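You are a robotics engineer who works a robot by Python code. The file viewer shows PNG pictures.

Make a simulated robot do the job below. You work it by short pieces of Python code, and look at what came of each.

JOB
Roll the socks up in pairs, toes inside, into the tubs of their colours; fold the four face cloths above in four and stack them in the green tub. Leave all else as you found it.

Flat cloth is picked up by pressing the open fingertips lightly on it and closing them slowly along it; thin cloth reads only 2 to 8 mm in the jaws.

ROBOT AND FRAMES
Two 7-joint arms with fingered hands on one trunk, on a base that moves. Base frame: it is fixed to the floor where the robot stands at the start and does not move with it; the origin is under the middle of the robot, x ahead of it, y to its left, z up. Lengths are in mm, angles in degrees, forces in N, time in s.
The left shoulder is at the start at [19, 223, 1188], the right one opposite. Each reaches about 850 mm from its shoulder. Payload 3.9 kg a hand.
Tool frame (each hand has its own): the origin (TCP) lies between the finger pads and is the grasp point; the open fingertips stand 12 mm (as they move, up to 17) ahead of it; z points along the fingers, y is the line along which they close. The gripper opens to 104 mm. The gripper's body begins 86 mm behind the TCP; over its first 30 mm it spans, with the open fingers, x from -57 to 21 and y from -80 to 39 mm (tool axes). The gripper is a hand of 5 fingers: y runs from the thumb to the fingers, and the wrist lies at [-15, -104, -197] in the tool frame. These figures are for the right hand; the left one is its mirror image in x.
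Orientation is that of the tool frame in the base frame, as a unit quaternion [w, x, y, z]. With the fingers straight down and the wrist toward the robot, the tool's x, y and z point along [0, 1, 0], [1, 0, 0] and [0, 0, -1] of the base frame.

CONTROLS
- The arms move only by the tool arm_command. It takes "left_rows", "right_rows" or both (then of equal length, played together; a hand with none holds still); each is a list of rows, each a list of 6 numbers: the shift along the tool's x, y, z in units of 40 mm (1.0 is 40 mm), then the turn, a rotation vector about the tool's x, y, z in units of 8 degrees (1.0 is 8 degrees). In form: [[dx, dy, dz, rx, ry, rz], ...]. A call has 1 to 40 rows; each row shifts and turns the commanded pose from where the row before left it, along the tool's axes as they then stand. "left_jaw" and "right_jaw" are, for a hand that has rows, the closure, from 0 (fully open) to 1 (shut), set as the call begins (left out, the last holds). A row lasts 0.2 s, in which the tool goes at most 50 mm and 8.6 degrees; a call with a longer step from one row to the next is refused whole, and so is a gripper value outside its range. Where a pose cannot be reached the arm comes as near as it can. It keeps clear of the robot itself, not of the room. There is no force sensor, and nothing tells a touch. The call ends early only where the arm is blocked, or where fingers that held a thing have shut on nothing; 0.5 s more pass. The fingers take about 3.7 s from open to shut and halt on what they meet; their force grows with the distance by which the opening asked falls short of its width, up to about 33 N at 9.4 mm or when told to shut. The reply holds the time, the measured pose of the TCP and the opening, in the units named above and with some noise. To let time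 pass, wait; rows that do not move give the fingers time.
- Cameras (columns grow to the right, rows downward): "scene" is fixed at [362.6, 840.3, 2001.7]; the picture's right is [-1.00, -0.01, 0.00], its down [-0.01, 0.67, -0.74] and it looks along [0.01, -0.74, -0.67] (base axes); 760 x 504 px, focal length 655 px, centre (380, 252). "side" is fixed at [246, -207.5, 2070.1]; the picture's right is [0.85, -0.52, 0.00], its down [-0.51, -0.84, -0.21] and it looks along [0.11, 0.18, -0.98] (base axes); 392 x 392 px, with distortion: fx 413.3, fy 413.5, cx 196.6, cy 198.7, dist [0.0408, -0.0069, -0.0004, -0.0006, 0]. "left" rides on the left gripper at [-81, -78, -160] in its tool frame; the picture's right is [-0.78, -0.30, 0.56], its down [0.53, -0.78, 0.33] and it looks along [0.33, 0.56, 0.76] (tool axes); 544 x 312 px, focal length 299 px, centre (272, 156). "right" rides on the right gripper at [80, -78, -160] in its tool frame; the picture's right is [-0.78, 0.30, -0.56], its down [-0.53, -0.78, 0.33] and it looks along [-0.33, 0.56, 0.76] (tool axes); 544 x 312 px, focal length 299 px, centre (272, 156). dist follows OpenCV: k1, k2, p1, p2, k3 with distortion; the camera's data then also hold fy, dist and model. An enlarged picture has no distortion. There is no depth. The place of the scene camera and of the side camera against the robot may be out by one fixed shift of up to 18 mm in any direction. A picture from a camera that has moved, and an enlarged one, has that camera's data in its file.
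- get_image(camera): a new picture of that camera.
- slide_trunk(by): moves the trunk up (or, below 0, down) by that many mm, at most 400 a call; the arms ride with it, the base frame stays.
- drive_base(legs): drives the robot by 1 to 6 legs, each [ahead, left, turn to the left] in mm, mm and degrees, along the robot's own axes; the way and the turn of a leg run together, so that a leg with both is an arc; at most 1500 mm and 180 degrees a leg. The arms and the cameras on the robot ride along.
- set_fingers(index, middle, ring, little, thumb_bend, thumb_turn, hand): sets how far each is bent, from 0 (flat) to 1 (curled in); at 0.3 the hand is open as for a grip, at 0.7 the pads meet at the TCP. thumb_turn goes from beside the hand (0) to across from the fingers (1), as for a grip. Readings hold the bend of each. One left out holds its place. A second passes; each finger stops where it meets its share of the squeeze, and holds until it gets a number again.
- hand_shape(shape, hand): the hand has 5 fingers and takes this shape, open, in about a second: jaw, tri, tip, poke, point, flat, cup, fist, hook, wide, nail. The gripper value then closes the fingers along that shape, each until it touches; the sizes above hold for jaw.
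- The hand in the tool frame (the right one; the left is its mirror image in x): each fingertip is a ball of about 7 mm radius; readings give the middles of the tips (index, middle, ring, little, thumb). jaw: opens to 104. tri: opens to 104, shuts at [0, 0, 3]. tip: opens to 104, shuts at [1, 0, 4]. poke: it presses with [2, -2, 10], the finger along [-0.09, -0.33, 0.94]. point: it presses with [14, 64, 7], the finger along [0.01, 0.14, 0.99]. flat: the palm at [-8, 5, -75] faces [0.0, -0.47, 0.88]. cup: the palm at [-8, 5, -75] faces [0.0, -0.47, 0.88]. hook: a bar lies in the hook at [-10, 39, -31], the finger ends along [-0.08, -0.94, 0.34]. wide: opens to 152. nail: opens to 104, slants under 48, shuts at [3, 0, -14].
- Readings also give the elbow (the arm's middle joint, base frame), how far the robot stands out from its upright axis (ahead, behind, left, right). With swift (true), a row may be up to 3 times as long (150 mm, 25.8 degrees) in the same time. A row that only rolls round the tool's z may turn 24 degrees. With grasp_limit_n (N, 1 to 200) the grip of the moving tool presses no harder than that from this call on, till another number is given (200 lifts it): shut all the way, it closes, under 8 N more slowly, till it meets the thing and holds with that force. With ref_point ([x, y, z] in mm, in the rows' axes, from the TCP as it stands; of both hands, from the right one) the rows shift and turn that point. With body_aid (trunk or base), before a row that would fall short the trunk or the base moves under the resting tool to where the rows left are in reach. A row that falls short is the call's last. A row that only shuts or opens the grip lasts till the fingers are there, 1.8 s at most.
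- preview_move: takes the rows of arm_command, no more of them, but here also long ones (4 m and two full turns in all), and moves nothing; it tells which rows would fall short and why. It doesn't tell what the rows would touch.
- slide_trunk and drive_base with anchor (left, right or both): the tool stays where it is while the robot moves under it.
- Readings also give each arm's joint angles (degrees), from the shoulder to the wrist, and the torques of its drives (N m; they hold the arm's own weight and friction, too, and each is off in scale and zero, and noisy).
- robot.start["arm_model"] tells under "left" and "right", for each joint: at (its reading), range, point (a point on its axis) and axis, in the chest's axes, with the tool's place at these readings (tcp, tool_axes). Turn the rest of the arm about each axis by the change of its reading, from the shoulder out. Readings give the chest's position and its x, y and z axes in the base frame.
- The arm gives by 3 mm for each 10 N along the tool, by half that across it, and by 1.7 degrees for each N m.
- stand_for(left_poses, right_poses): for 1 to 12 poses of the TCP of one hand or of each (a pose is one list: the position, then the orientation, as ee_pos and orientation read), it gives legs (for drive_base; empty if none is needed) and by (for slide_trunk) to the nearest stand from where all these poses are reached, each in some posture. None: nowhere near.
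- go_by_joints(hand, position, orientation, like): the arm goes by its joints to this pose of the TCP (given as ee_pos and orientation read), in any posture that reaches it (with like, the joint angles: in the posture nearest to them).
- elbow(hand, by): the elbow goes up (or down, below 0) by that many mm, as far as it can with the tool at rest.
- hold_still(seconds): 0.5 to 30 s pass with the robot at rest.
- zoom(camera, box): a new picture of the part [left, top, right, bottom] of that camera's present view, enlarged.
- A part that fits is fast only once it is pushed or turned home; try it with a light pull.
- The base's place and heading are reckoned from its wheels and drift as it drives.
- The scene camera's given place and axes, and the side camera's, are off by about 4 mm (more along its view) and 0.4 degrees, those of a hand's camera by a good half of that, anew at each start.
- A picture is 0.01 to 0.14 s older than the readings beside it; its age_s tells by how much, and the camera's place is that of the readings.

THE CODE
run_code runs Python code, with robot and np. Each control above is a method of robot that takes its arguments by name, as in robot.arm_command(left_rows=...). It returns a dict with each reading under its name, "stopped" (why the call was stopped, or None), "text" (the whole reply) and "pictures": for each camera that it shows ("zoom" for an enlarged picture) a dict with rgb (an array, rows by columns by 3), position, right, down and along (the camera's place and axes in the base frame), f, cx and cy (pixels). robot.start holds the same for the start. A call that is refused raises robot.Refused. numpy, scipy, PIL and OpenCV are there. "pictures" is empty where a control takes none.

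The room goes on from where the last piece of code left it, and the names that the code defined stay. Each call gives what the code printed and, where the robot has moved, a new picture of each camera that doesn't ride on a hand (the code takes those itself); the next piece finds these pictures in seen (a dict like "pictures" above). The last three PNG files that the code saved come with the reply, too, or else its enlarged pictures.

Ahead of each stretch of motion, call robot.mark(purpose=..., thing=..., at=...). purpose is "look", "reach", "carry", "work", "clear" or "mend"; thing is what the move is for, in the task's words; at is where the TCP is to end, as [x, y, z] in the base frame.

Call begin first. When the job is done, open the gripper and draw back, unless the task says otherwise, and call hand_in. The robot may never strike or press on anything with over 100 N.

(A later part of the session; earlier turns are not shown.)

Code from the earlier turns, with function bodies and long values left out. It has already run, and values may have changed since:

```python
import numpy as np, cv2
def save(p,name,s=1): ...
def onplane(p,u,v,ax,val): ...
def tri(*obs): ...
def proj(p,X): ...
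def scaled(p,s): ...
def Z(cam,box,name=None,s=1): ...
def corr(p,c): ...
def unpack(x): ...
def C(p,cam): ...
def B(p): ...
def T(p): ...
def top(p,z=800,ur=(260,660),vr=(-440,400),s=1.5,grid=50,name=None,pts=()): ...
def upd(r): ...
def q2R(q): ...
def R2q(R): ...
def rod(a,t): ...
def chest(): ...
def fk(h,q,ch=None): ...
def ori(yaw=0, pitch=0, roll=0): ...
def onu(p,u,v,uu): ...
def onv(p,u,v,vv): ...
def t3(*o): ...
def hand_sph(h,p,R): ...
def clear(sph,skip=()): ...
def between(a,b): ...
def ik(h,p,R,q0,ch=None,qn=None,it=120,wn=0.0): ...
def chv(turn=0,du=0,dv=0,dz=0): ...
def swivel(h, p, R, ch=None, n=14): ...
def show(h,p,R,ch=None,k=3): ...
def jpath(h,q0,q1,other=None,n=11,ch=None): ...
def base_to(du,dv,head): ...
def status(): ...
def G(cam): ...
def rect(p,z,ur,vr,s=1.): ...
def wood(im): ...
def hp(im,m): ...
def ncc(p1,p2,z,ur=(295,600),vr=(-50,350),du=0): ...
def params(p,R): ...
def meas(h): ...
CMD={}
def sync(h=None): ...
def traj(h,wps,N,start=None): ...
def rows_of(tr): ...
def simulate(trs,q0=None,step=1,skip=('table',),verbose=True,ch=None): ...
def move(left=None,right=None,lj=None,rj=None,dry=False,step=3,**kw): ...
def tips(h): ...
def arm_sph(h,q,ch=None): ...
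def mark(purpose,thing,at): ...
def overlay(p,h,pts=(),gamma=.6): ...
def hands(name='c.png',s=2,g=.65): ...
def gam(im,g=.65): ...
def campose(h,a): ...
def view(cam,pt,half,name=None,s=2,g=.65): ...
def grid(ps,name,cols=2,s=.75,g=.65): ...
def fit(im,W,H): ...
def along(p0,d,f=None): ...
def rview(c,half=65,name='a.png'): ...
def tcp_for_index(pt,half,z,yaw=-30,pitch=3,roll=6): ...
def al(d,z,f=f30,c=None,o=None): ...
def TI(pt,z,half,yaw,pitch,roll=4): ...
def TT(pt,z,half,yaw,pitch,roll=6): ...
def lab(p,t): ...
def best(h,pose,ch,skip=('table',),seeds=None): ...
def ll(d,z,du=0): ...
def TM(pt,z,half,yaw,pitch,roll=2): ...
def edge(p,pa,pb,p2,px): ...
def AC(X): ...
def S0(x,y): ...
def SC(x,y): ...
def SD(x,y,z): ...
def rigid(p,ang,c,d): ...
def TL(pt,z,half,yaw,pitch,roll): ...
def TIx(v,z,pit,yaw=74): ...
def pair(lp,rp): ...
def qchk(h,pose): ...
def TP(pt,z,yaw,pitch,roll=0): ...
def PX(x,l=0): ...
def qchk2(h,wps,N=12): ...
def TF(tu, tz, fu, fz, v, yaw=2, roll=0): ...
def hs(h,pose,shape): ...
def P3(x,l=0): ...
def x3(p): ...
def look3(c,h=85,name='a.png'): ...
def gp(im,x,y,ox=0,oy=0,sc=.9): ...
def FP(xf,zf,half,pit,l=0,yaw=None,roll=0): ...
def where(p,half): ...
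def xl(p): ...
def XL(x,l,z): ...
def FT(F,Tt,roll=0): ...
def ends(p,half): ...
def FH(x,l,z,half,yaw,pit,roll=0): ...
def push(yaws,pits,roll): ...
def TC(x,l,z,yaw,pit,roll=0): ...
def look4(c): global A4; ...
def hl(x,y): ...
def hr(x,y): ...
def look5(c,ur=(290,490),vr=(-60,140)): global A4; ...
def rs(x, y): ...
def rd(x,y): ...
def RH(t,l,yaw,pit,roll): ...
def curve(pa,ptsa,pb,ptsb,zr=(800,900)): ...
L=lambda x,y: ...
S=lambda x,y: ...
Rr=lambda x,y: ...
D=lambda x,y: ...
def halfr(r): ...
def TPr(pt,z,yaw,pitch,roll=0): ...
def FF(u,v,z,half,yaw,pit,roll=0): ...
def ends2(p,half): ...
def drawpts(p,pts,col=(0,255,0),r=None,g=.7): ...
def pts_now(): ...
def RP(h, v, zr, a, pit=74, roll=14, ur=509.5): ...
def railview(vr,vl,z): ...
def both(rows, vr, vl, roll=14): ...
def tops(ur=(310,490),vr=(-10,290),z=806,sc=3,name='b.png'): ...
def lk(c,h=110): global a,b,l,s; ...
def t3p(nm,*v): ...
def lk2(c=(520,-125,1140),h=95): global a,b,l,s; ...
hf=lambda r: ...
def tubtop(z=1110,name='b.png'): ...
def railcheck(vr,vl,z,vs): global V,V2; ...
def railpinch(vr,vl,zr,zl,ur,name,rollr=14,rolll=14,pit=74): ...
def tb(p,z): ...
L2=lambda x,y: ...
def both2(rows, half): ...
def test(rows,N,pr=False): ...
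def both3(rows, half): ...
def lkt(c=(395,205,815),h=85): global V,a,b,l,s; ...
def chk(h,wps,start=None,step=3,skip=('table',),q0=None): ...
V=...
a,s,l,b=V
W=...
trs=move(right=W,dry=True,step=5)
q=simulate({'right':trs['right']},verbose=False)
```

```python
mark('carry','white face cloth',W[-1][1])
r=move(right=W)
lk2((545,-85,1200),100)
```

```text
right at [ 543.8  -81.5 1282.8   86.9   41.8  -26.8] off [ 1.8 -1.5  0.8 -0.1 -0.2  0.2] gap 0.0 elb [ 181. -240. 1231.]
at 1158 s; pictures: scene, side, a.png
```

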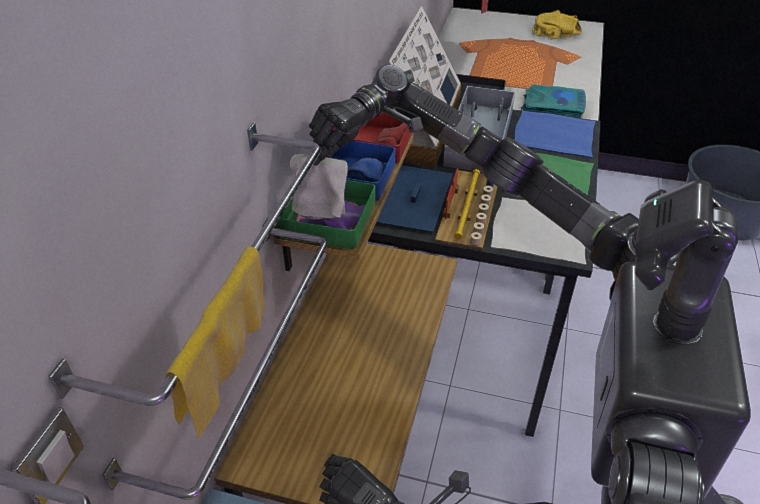

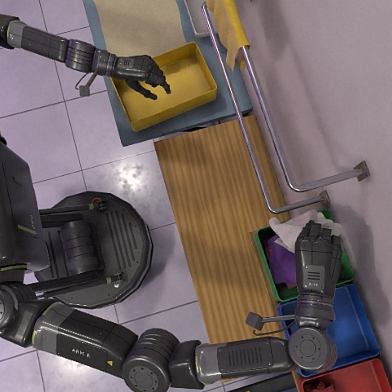

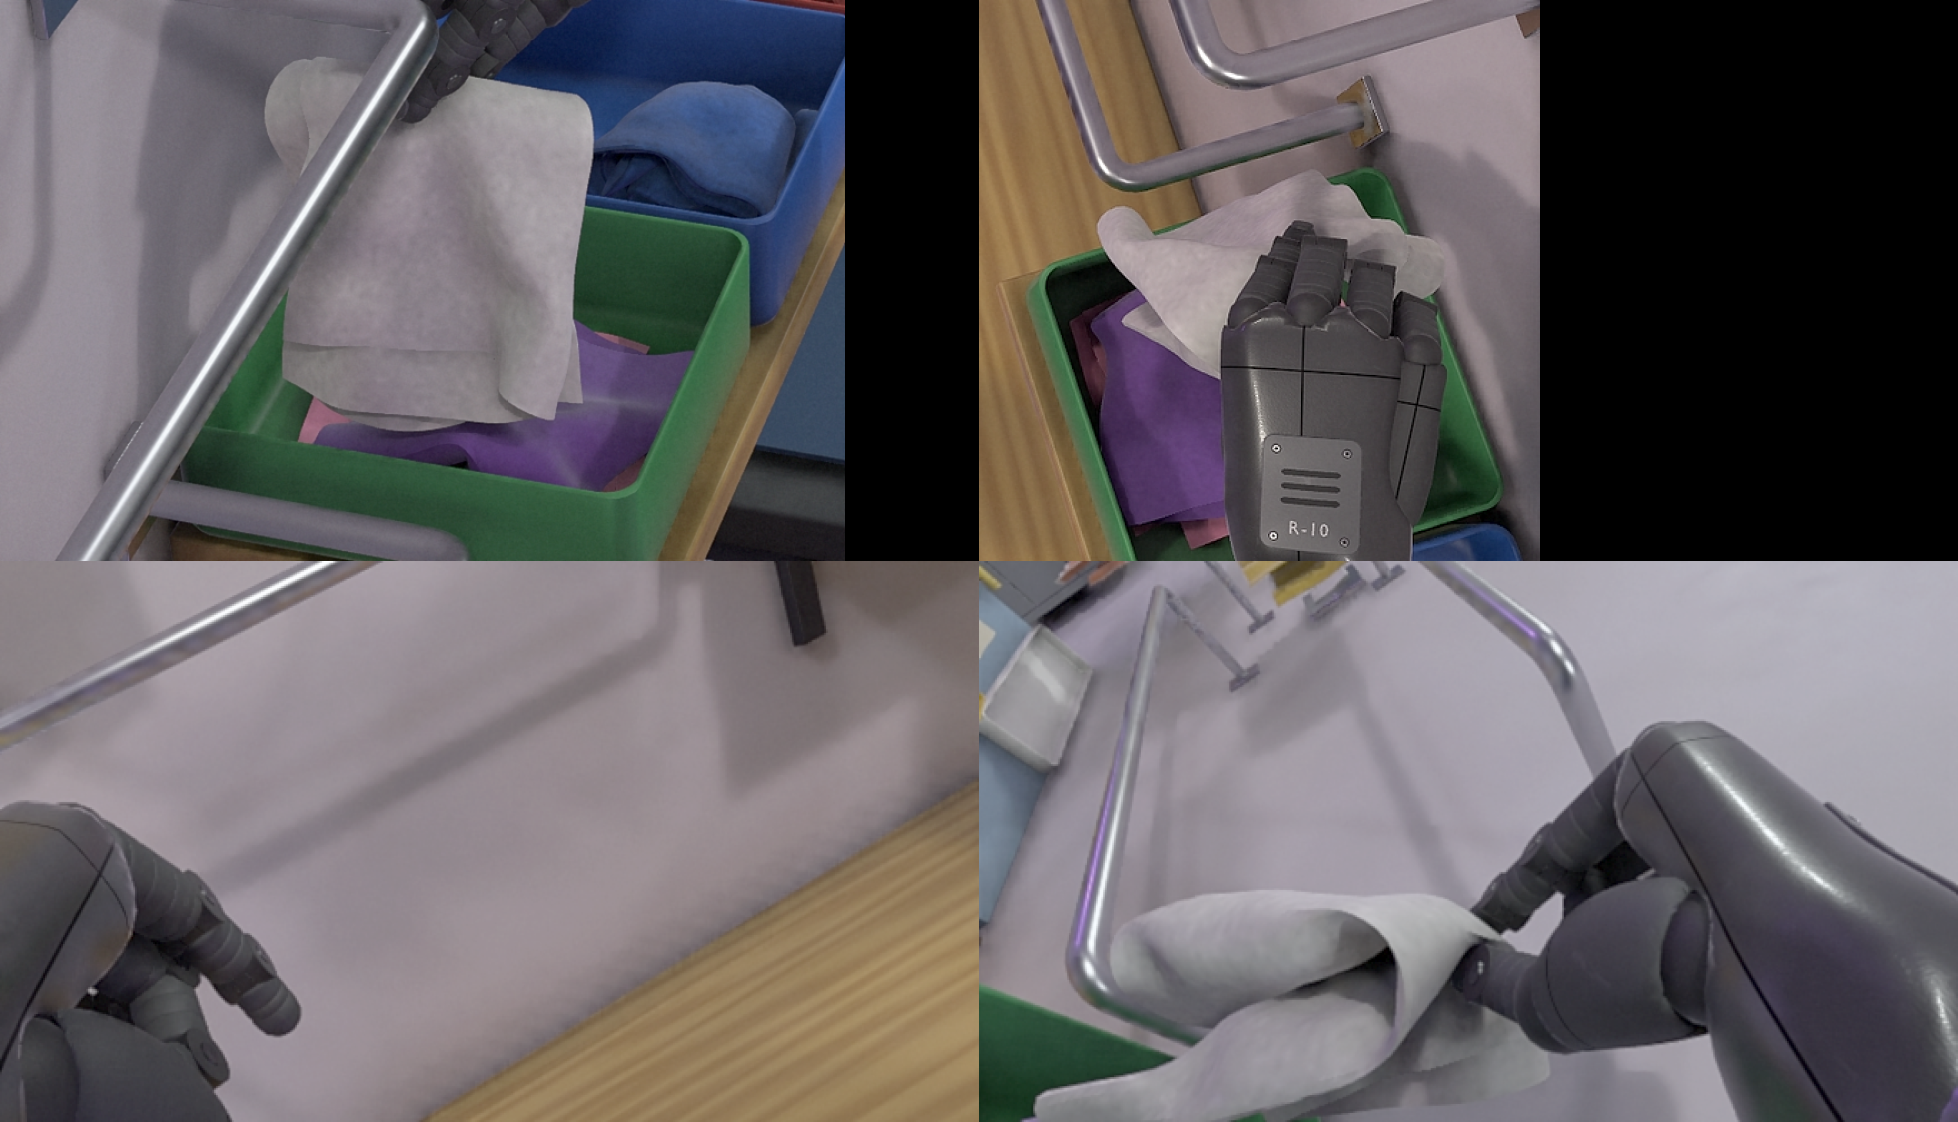

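```python
t3p('thumb-half F1 corner',S(581,402),D(1125,320),Rr(1036,1100))
t3p('thumb-half F1 corner sd',S(581,402),D(1125,320))
t3p('idx-half F1 corner',S(555,418),D(1102,225),Rr(1112,960))
t3p('idx-half back corner',S(284,378),D(1312,170))
t3p('crest back',S(268,85),D(1440,255))
t3p('purple left edge',S(465,448),D(1135,293))
c=(545,-80,1165)
i1=top(view('side',c,115,s=1.5),z=1160,ur=(450,650),vr=(-180,20),s=4,grid=20);save(np.array(i1),'b.png')
```

```text
thumb-half F1 corner [ 490.  -83. 1159.] [1.2, 2.4, 2.4]
thumb-half F1 corner sd [ 489.  -81. 1162.] [0.3, 0.3]
idx-half F1 corner [ 489.  -44. 1181.] [4.1, 6.1, 5.4]
idx-half back corner [ 586.  -41. 1184.] [2.0, 2.0]
crest back [ 602.  -97. 1267.] [1.7, 1.7]
purple left edge [ 515.  -67. 1143.] [13.2, 13.2]
at 1158 s; pictures: b.png
```

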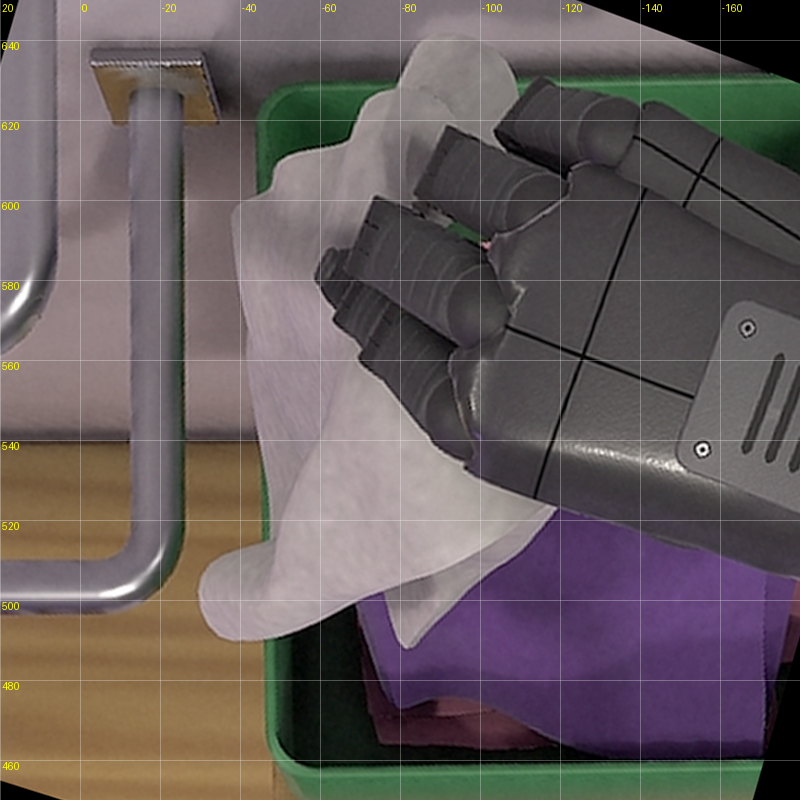

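```python
W=[(4,[541,-68,1264,87,42,-27]),(8,[541,-86,1244,87,39,-27]),(12,[541,-118,1212,87,32,-27]),(16,[541,-149,1177,87,22,-27]),(21,[541,-168,1147,87,11,-27])]
trs=move(right=W,dry=True,step=2)
```

```text
max step 12.6 2.9
 0 r [ 98  37 -59  38 138 -74 -81] e0 [(32, 'uprail', 'fm'), (35, 'urail2', 'fm')] | (492, 'cam', 'up')
 2 r [ 97  38 -59  41 138 -73 -81] e0 [(30, 'uprail', 'fm'), (33, 'urail2', 'fm')] | (493, 'cam', 'up')
 4 r [ 95  39 -58  44 138 -70 -81] e0 [(34, 'uprail', 'fm'), (36, 'urail2', 'fm')] | (495, 'cam', 'up')
 6 r [ 94  40 -59  44 138 -71 -82] e0 [(45, 'uprail', 'fm'), (47, 'urail2', 'fm')] | (496, 'cam', 'up')
 8 r [ 94  40 -59  43 137 -73 -83] e0 [(59, 'uprail', 'fm'), (62, 'urail2', 'fm')] | (496, 'cam', 'up')
10 r [ 95  40 -60  41 136 -75 -85] e0 [(54, 'tubs', 'thm'), (62, 'wall', 'lit')] | (497, 'cam', 'up')
12 r [ 95  40 -62  38 134 -78 -88] e0 [(41, 'tubs', 'thm'), (62, 'wall', 'lit')] | (497, 'cam', 'up')
14 r [ 96  40 -64  36 131 -80 -91] e0 [(29, 'tubs', 'thm'), (61, 'wall', 'lit')] | (497, 'cam', 'up')
16 r [ 97  40 -66  35 128 -82 -93] e0 [(17, 'tubs', 'thm'), (61, 'wall', 'lit')] | (497, 'cam', 'up')
18 r [ 97  40 -68  36 125 -82 -94] e0 [(8, 'tubs', 'thm'), (61, 'wall', 'lit')] | (497, 'cam', 'up')
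20 r [ 98  41 -70  37 123 -82 -95] e0 [(0, 'tubs', 'thm'), (60, 'wall', 'lit')] | (498, 'cam', 'up')
21 r [ 98  41 -70  37 122 -82 -95] e0 [(-1, 'tubs', 'thm'), (60, 'shelf', 'thm')] | (498, 'cam', 'up')
every row is in reach
right fingertips at the last pose, as now bent (base frame): [[482.0, -301.0, 1144.0], [456.0, -312.0, 1203.0], [466.0, -321.0, 1215.0], [473.0, -327.0, 1224.0], [478.0, -316.0, 1143.0]]
at 1158 s; pictures: scene, side
```

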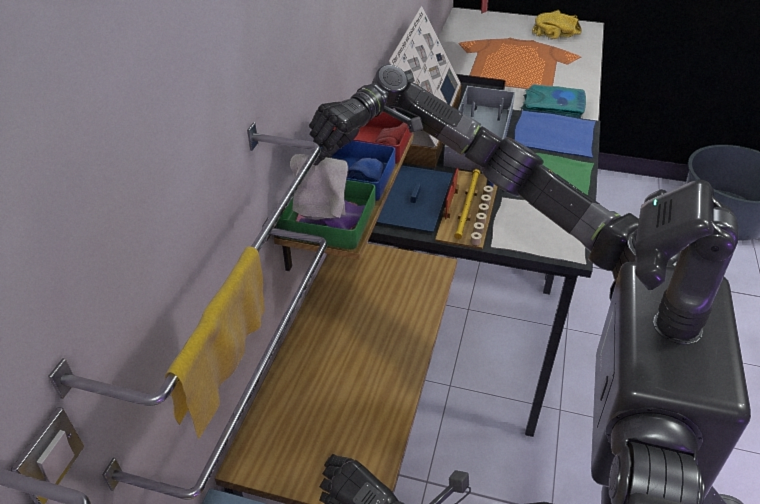

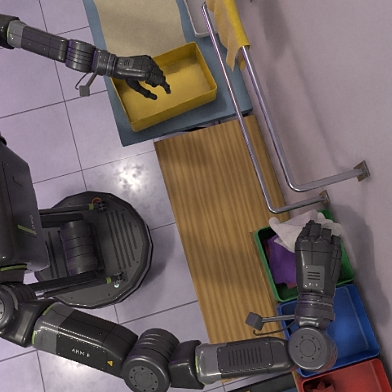

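```python
mark('carry','white face cloth',W[-1][1])
r=move(right=W[:3])
def lk3(c=(545,-105,1150),h=85):
    global a,s,l,b,V
    V=[view('scene',c,h,s=1),view('side',c,h+20,s=1),view('scene',c,h*.6,s=1),view('right',c,h,s=1)]
    grid(V,'a.png',cols=2,s=.9);a,s,l,b=V
lk3((545,-95,1165))
```

```text
right at [ 542.9 -119.1 1213.1   86.6   31.8  -26.7] off [ 1.9 -1.1  1.1 -0.4 -0.2  0.3] gap 0.0 elb [ 173. -252. 1217.]
at 1161 s; pictures: scene, side, a.png
```

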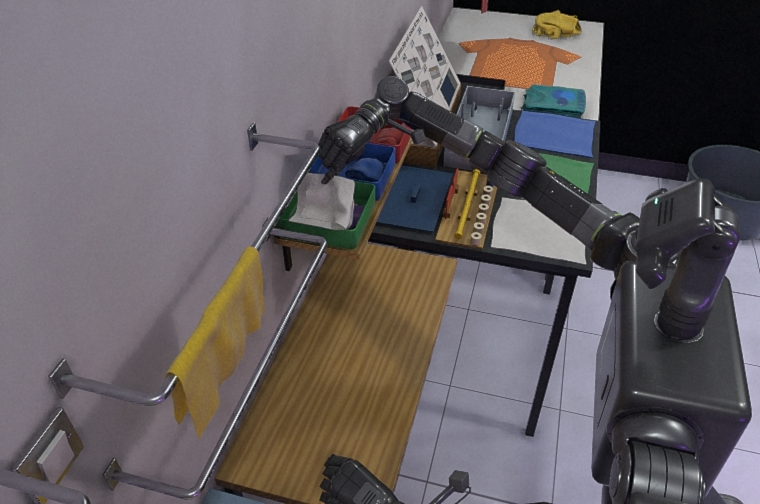

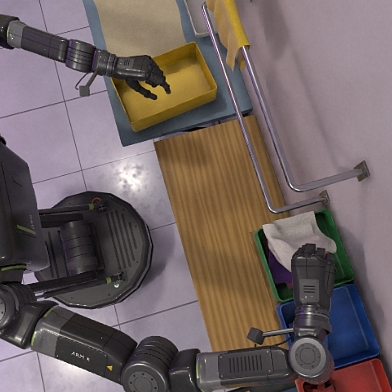

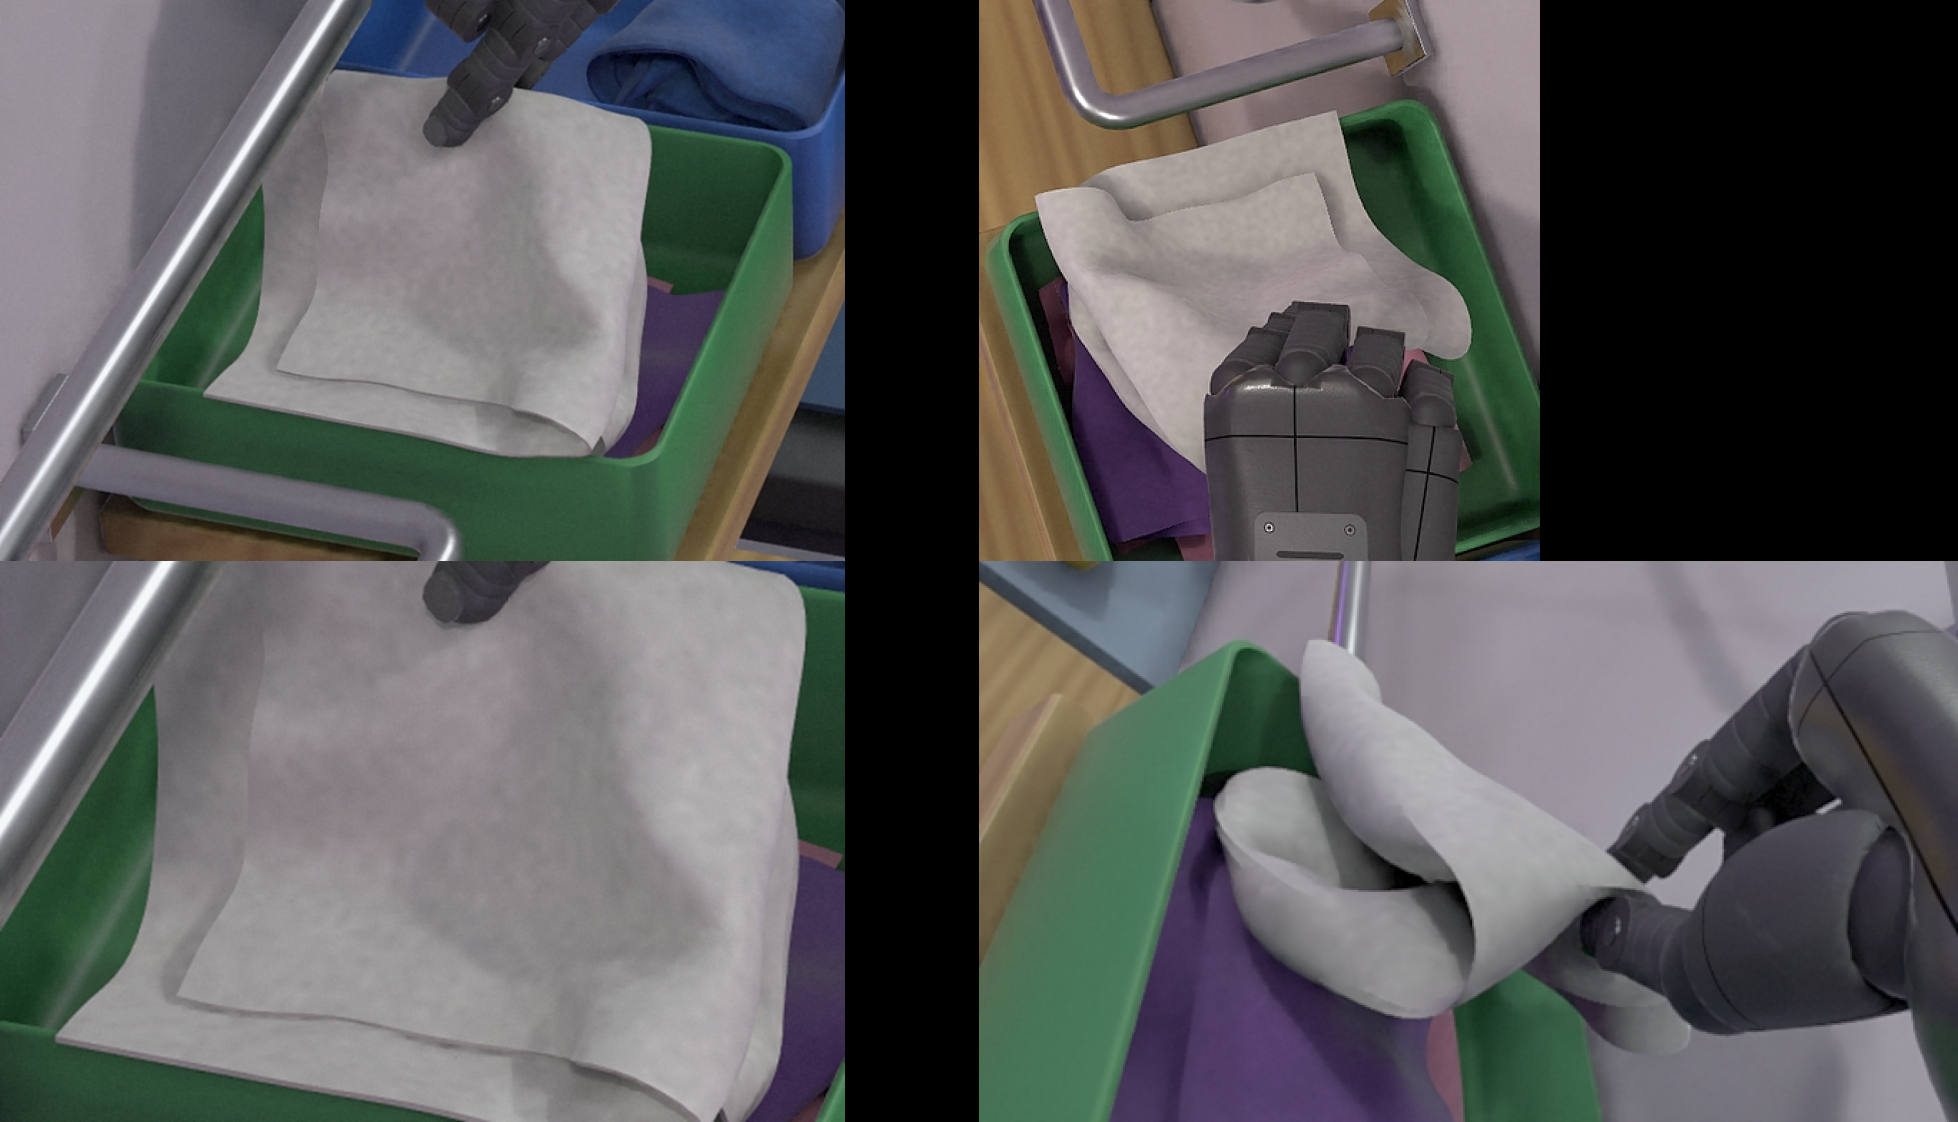

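```python
W2=[(4,[541,-150,1181,87,22,-27]),(9,[541,-169,1149,87,11,-27])]
r=move(right=W2)
lk3((545,-115,1145))
c=(548,-125,1140)
save(np.array(top(view('side',c,115,s=1.5),z=1140,ur=(450,650),vr=(-225,-25),s=4,grid=20)),'b.png')
```

```text
right at [ 542.6 -169.5 1149.6   86.9   11.   -27. ] off [ 1.6 -0.5  0.6 -0.1  0.   0. ] gap 0.0 elb [ 171. -254. 1227.]
at 1164 s; pictures: scene, side, a.png, b.png
```

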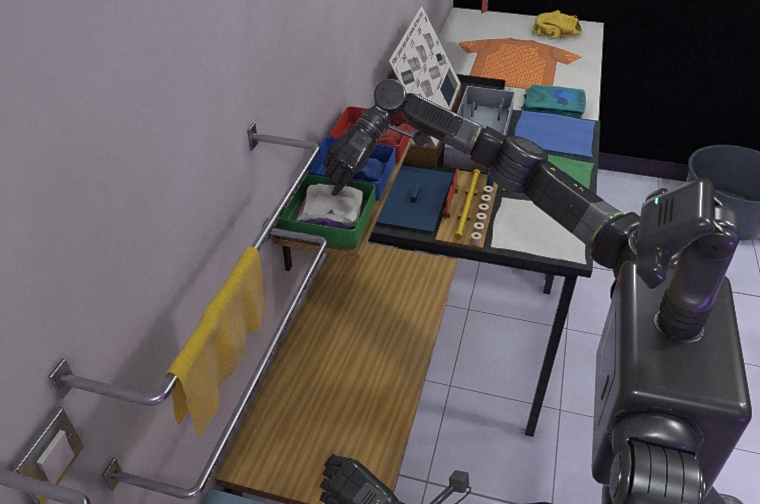

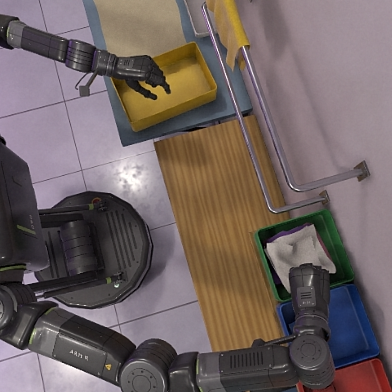

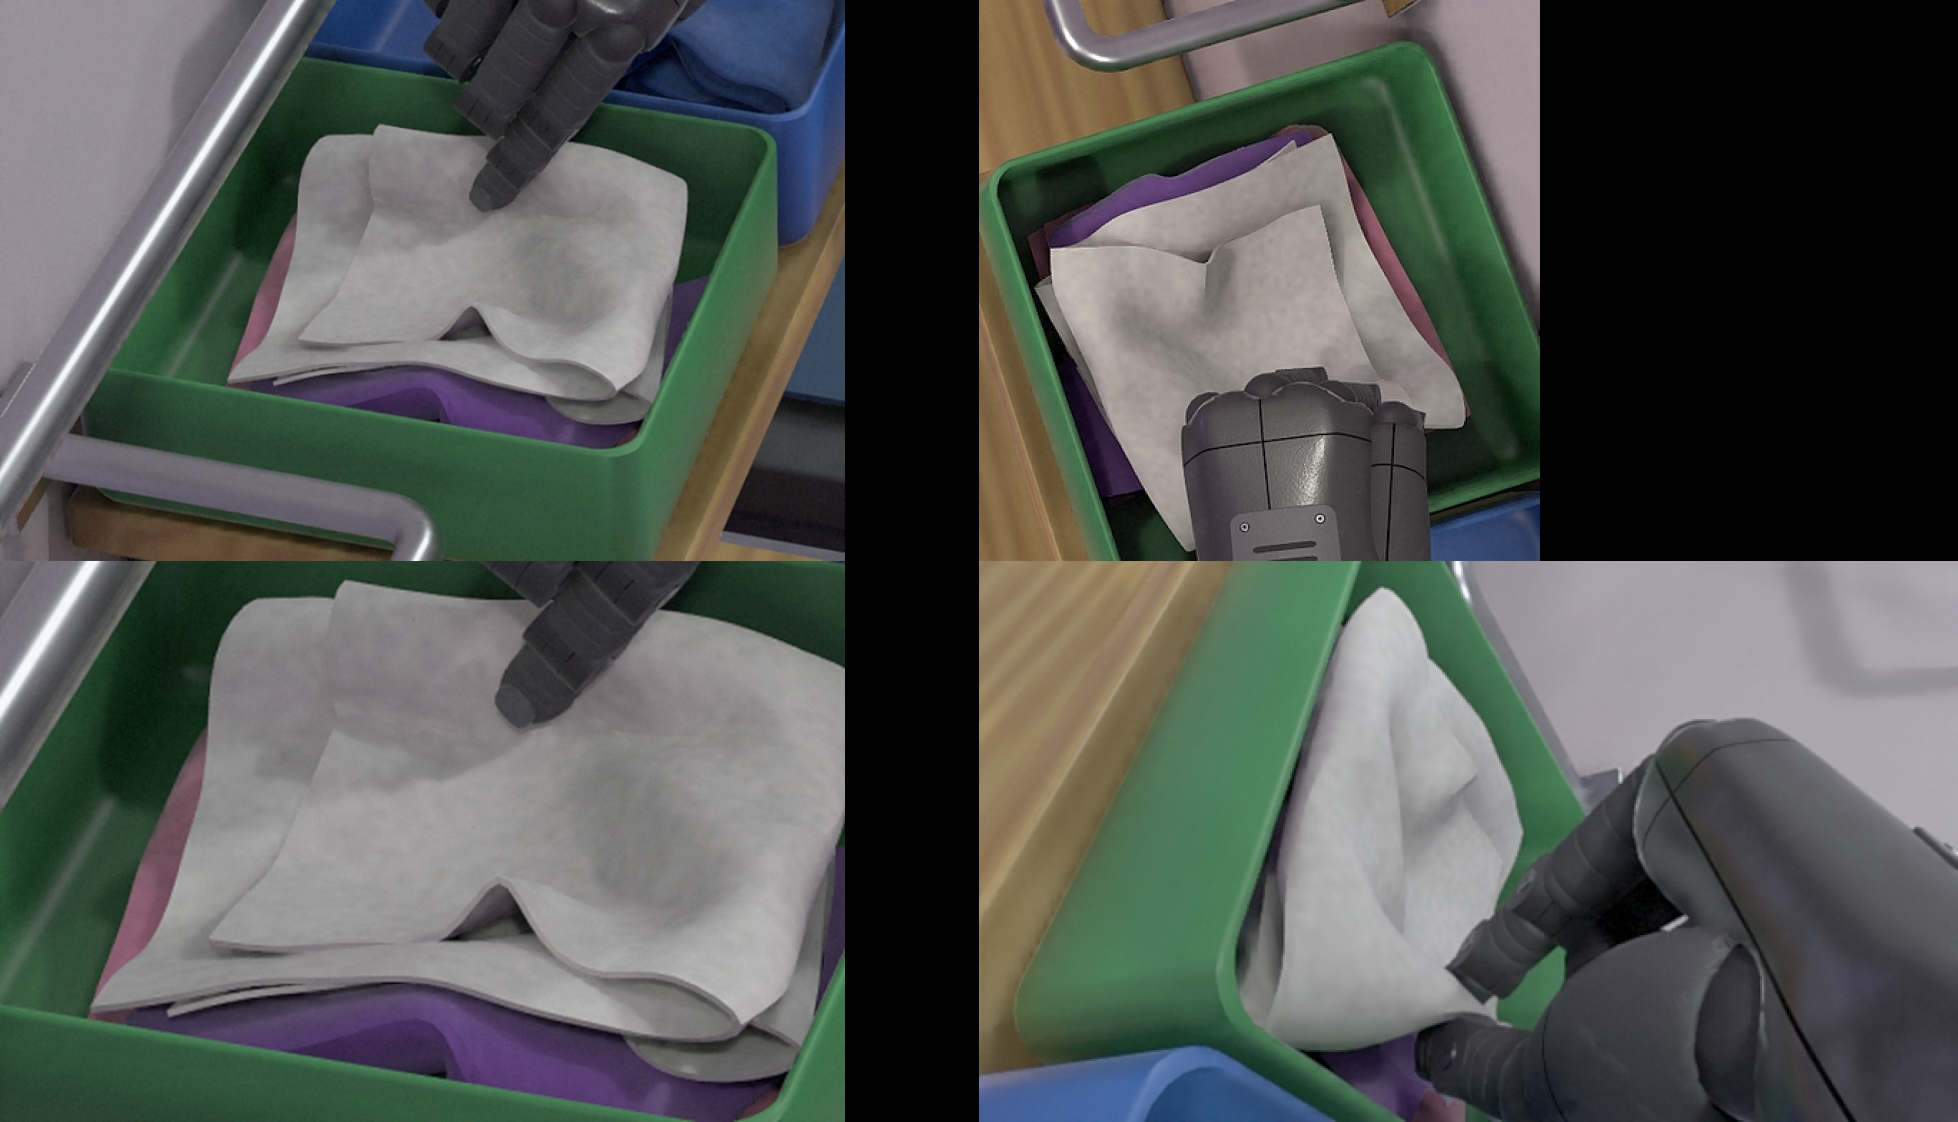

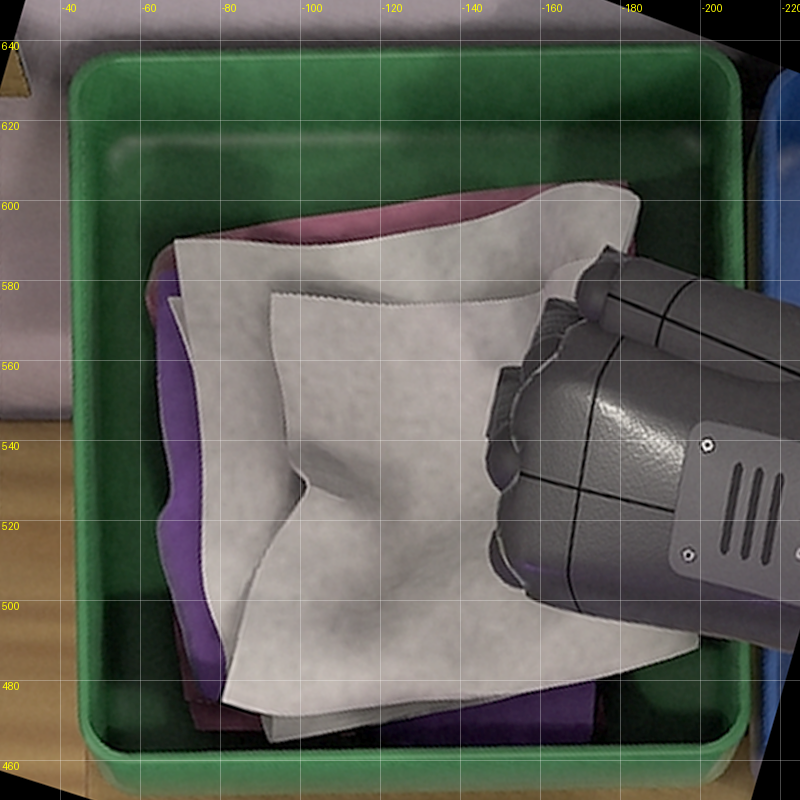

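```python
r=move(right=[(3,[541,-166,1140,87,9,-27])])
t=tips('right')[4];print(t.round(1))
p0=np.array(TT((0,0),0,8.5,87,9,-27)[:3]);th=CMD['right'][:3]-p0;print(th.round(1))
W=[(2,TT(th[:2]+[0,-0.5],th[2],12,87,9,-27)),(5,TT(th[:2]+[0,-2],th[2]+1,20,87,10,-27)),(8,TT(th[:2]+[-1,-5],th[2]+20,21,86,12,-26)),(13,TT(th[:2]+[-22,-6],th[2]+75,21,78,18,-20))]
print(np.round([w[1] for w in W],1))
trs=move(right=W,dry=True,step=4)
```

```text
right at [ 542.6 -166.8 1141.4   86.9    9.1  -27.2] off [ 1.6 -0.8  1.4 -0.1  0.1 -0.2] gap 0.0 elb [ 168. -258. 1224.]
[ 543.7 -176.6 1136.1]
[ 542.  -174.  1135.9]
[[ 541.2 -163.  1140.5   87.     9.   -27. ]
 [ 541.6 -156.8 1143.1   87.    10.   -27. ]
 [ 541.  -159.  1163.    86.    12.   -26. ]
 [ 522.9 -161.2 1220.2   78.    18.   -20. ]]
max step 15.9 2.9
 0 r [ 98  41 -73  39 122 -80 -95] e0 [(-6, 'tubs', 'thm'), (55, 'shelf', 'thm')] | (500, 'cam', 'up')
 4 r [ 97  41 -73  40 122 -79 -93] e0 [(-4, 'tubs', 'thm'), (57, 'shelf', 'thm')] | (500, 'cam', 'up')
 8 r [ 99  40 -72  36 123 -82 -92] e0 [(14, 'tubs', 'thm'), (59, 'wall', 'lit')] | (498, 'cam', 'up')
12 r [104  41 -72  37 125 -83 -80] e0 [(62, 'tubs', 'thm'), (67, 'wall', 'lit')] | (502, 'cam', 'up')
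13 r [104  41 -72  38 125 -83 -79] e0 [(66, 'tubs', 'thm'), (68, 'wall', 'lit')] | (503, 'cam', 'up')
every row is in reach
right fingertips at the last pose, as now bent (base frame): [[467.0, -290.0, 1218.0], [443.0, -307.0, 1276.0], [453.0, -318.0, 1286.0], [459.0, -327.0, 1294.0], [460.0, -303.0, 1214.0]]
at 1165 s; pictures: scene, side
```

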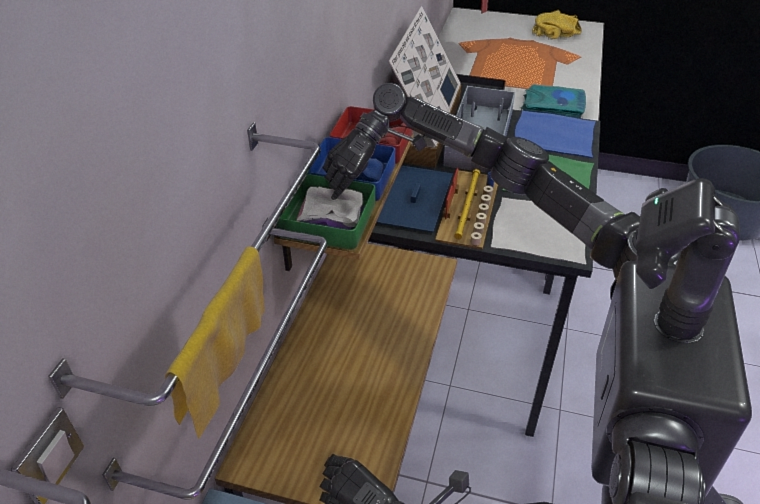

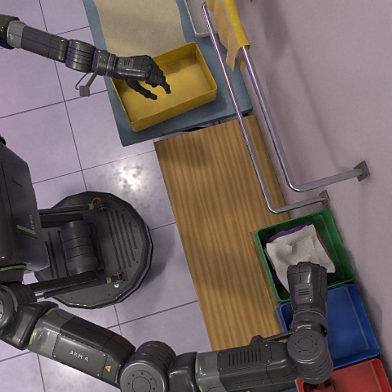

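```python
W=[(2,TT(th[:2]+[0,-0.5],th[2],12,87,9,-27)),(5,TT(th[:2]+[0,-2],th[2]+1,20,87,11,-27)),(8,TT(th[:2]+[-1,-5],th[2]+20,24.5,86,13,-26)),(14,TT(th[:2]+[-30,-8],th[2]+85,24.5,72,20,-16))]
mark('clear','white face cloth',W[-1][1])
r=move(right=W,rj=0.66)
lk3((545,-125,1135))
save(np.array(top(view('side',(548,-125,1135),115,s=1.5),z=1135,ur=(450,650),vr=(-225,-25),s=4,grid=20)),'b.png')
```

```text
right at [ 519.3 -161.6 1233.5   72.    19.6  -15.8] off [ 1.4 -0.7  1.4 -0.  -0.4  0.2] gap 35.3 elb [ 156. -264. 1260.]
at 1168 s; pictures: scene, side, a.png, b.png
```

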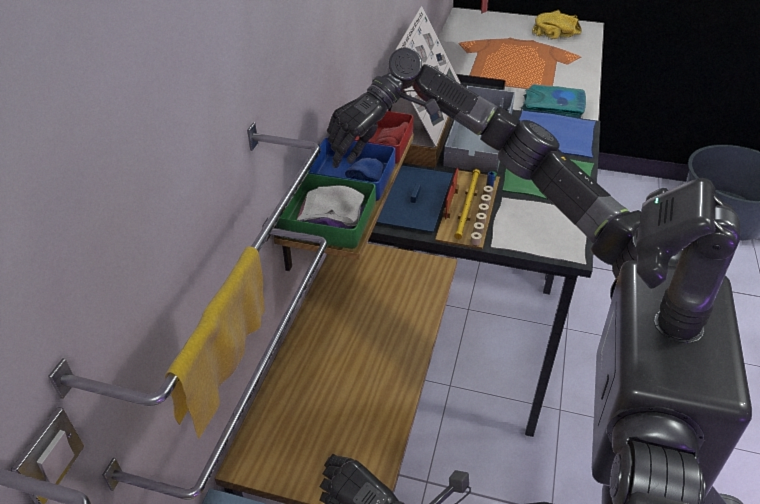

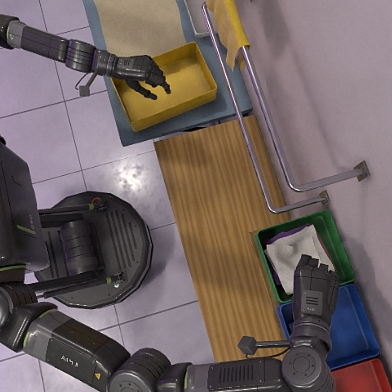

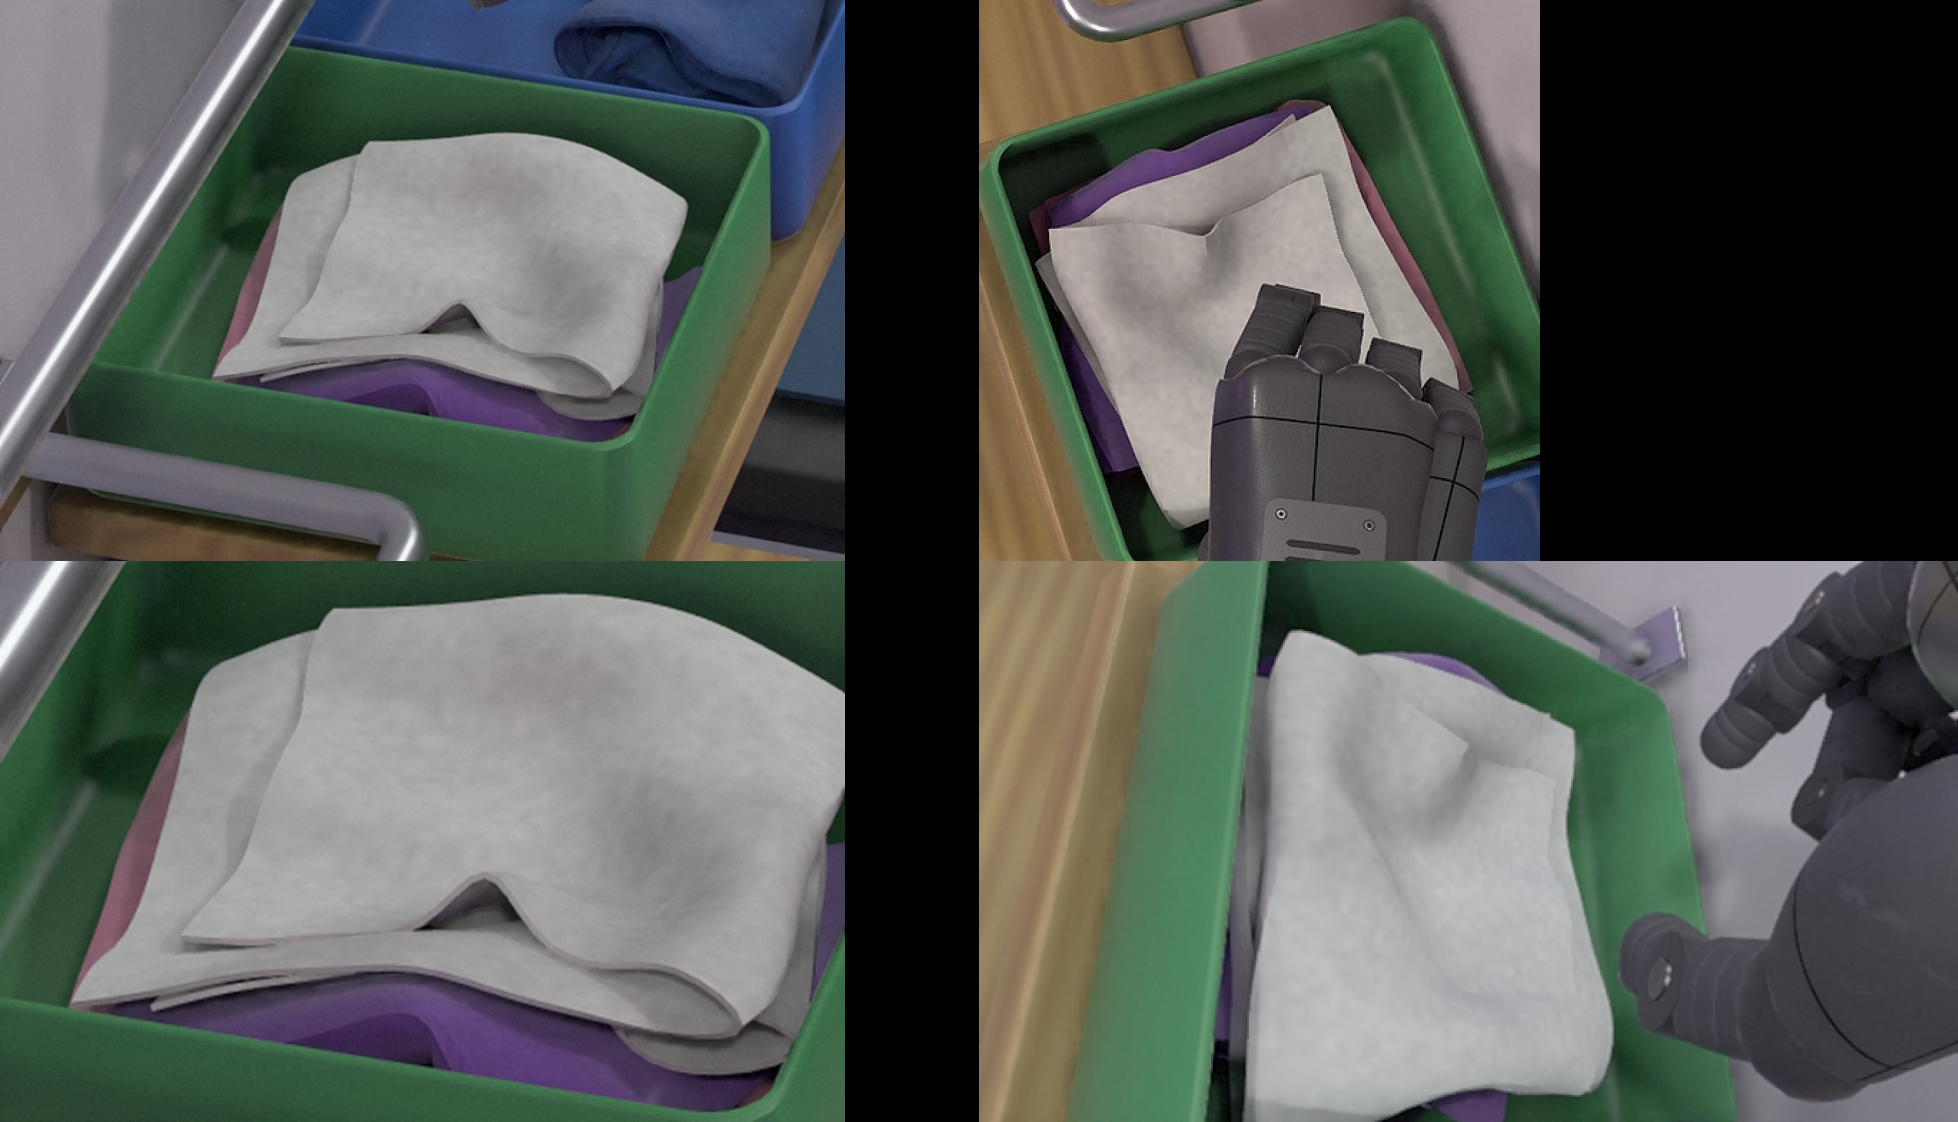

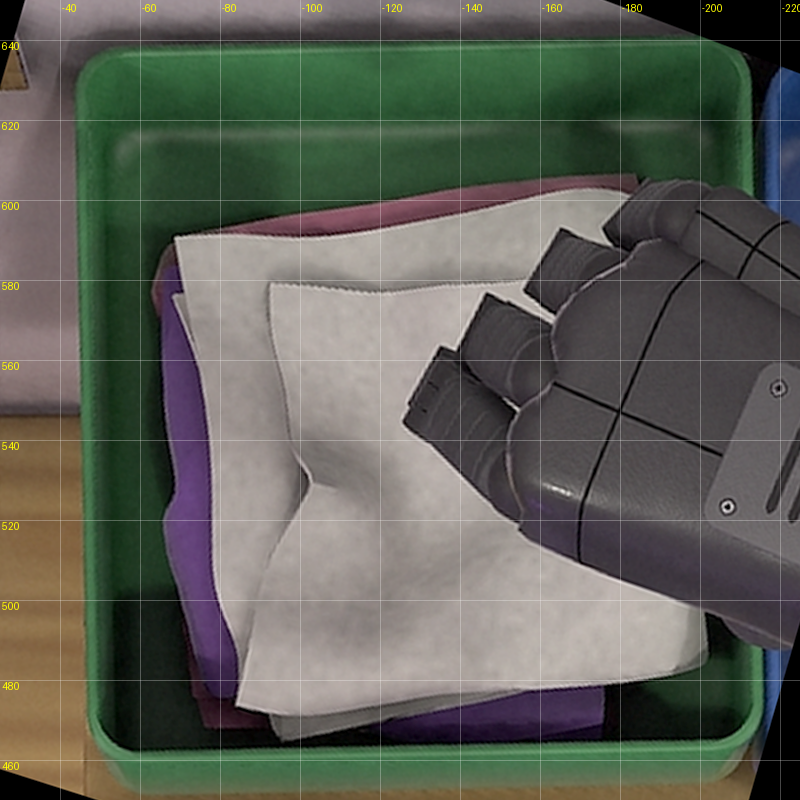

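```python
t3p('F1 corner top',S(612,392),D(1050,230),Rr(1290,632))
t3p('pucker',S(461,303),D(1212,233),Rr(1468,745))
t3p('back-left',S(215,377),D(1330,106),Rr(1573,730))
t3p('top layer corner',S(280,338),D(1322,175),Rr(1555,775))
t3p('front-right corner',S(686,205),D(1180,528))
t3p('bottom F1 corner',S(640,412),D(1036,262))
V=[view('scene',(505,395,1310),130,s=1),view('side',(505,395,1340),140,s=1),view('scene',(505,290,1340),55,s=1),view('scene',(505,495,1330),55,s=1)]
grid(V,'a.png',cols=2,s=.9);a,s,l,b=V
```

```text
F1 corner top [ 474.  -84. 1143.] [0.9, 1.3, 1.8]
pucker [ 528. -103. 1151.] [2.2, 0.5, 1.9]
back-left [ 592.  -69. 1136.] [1.3, 1.3, 2.2]
top layer corner [ 580.  -92. 1136.] [1.8, 1.6, 2.3]
front-right corner [ 488. -202. 1121.] [0.8, 0.8]
bottom F1 corner [ 468.  -94. 1128.] [0.9, 0.9]
at 1168 s; pictures: a.png
```

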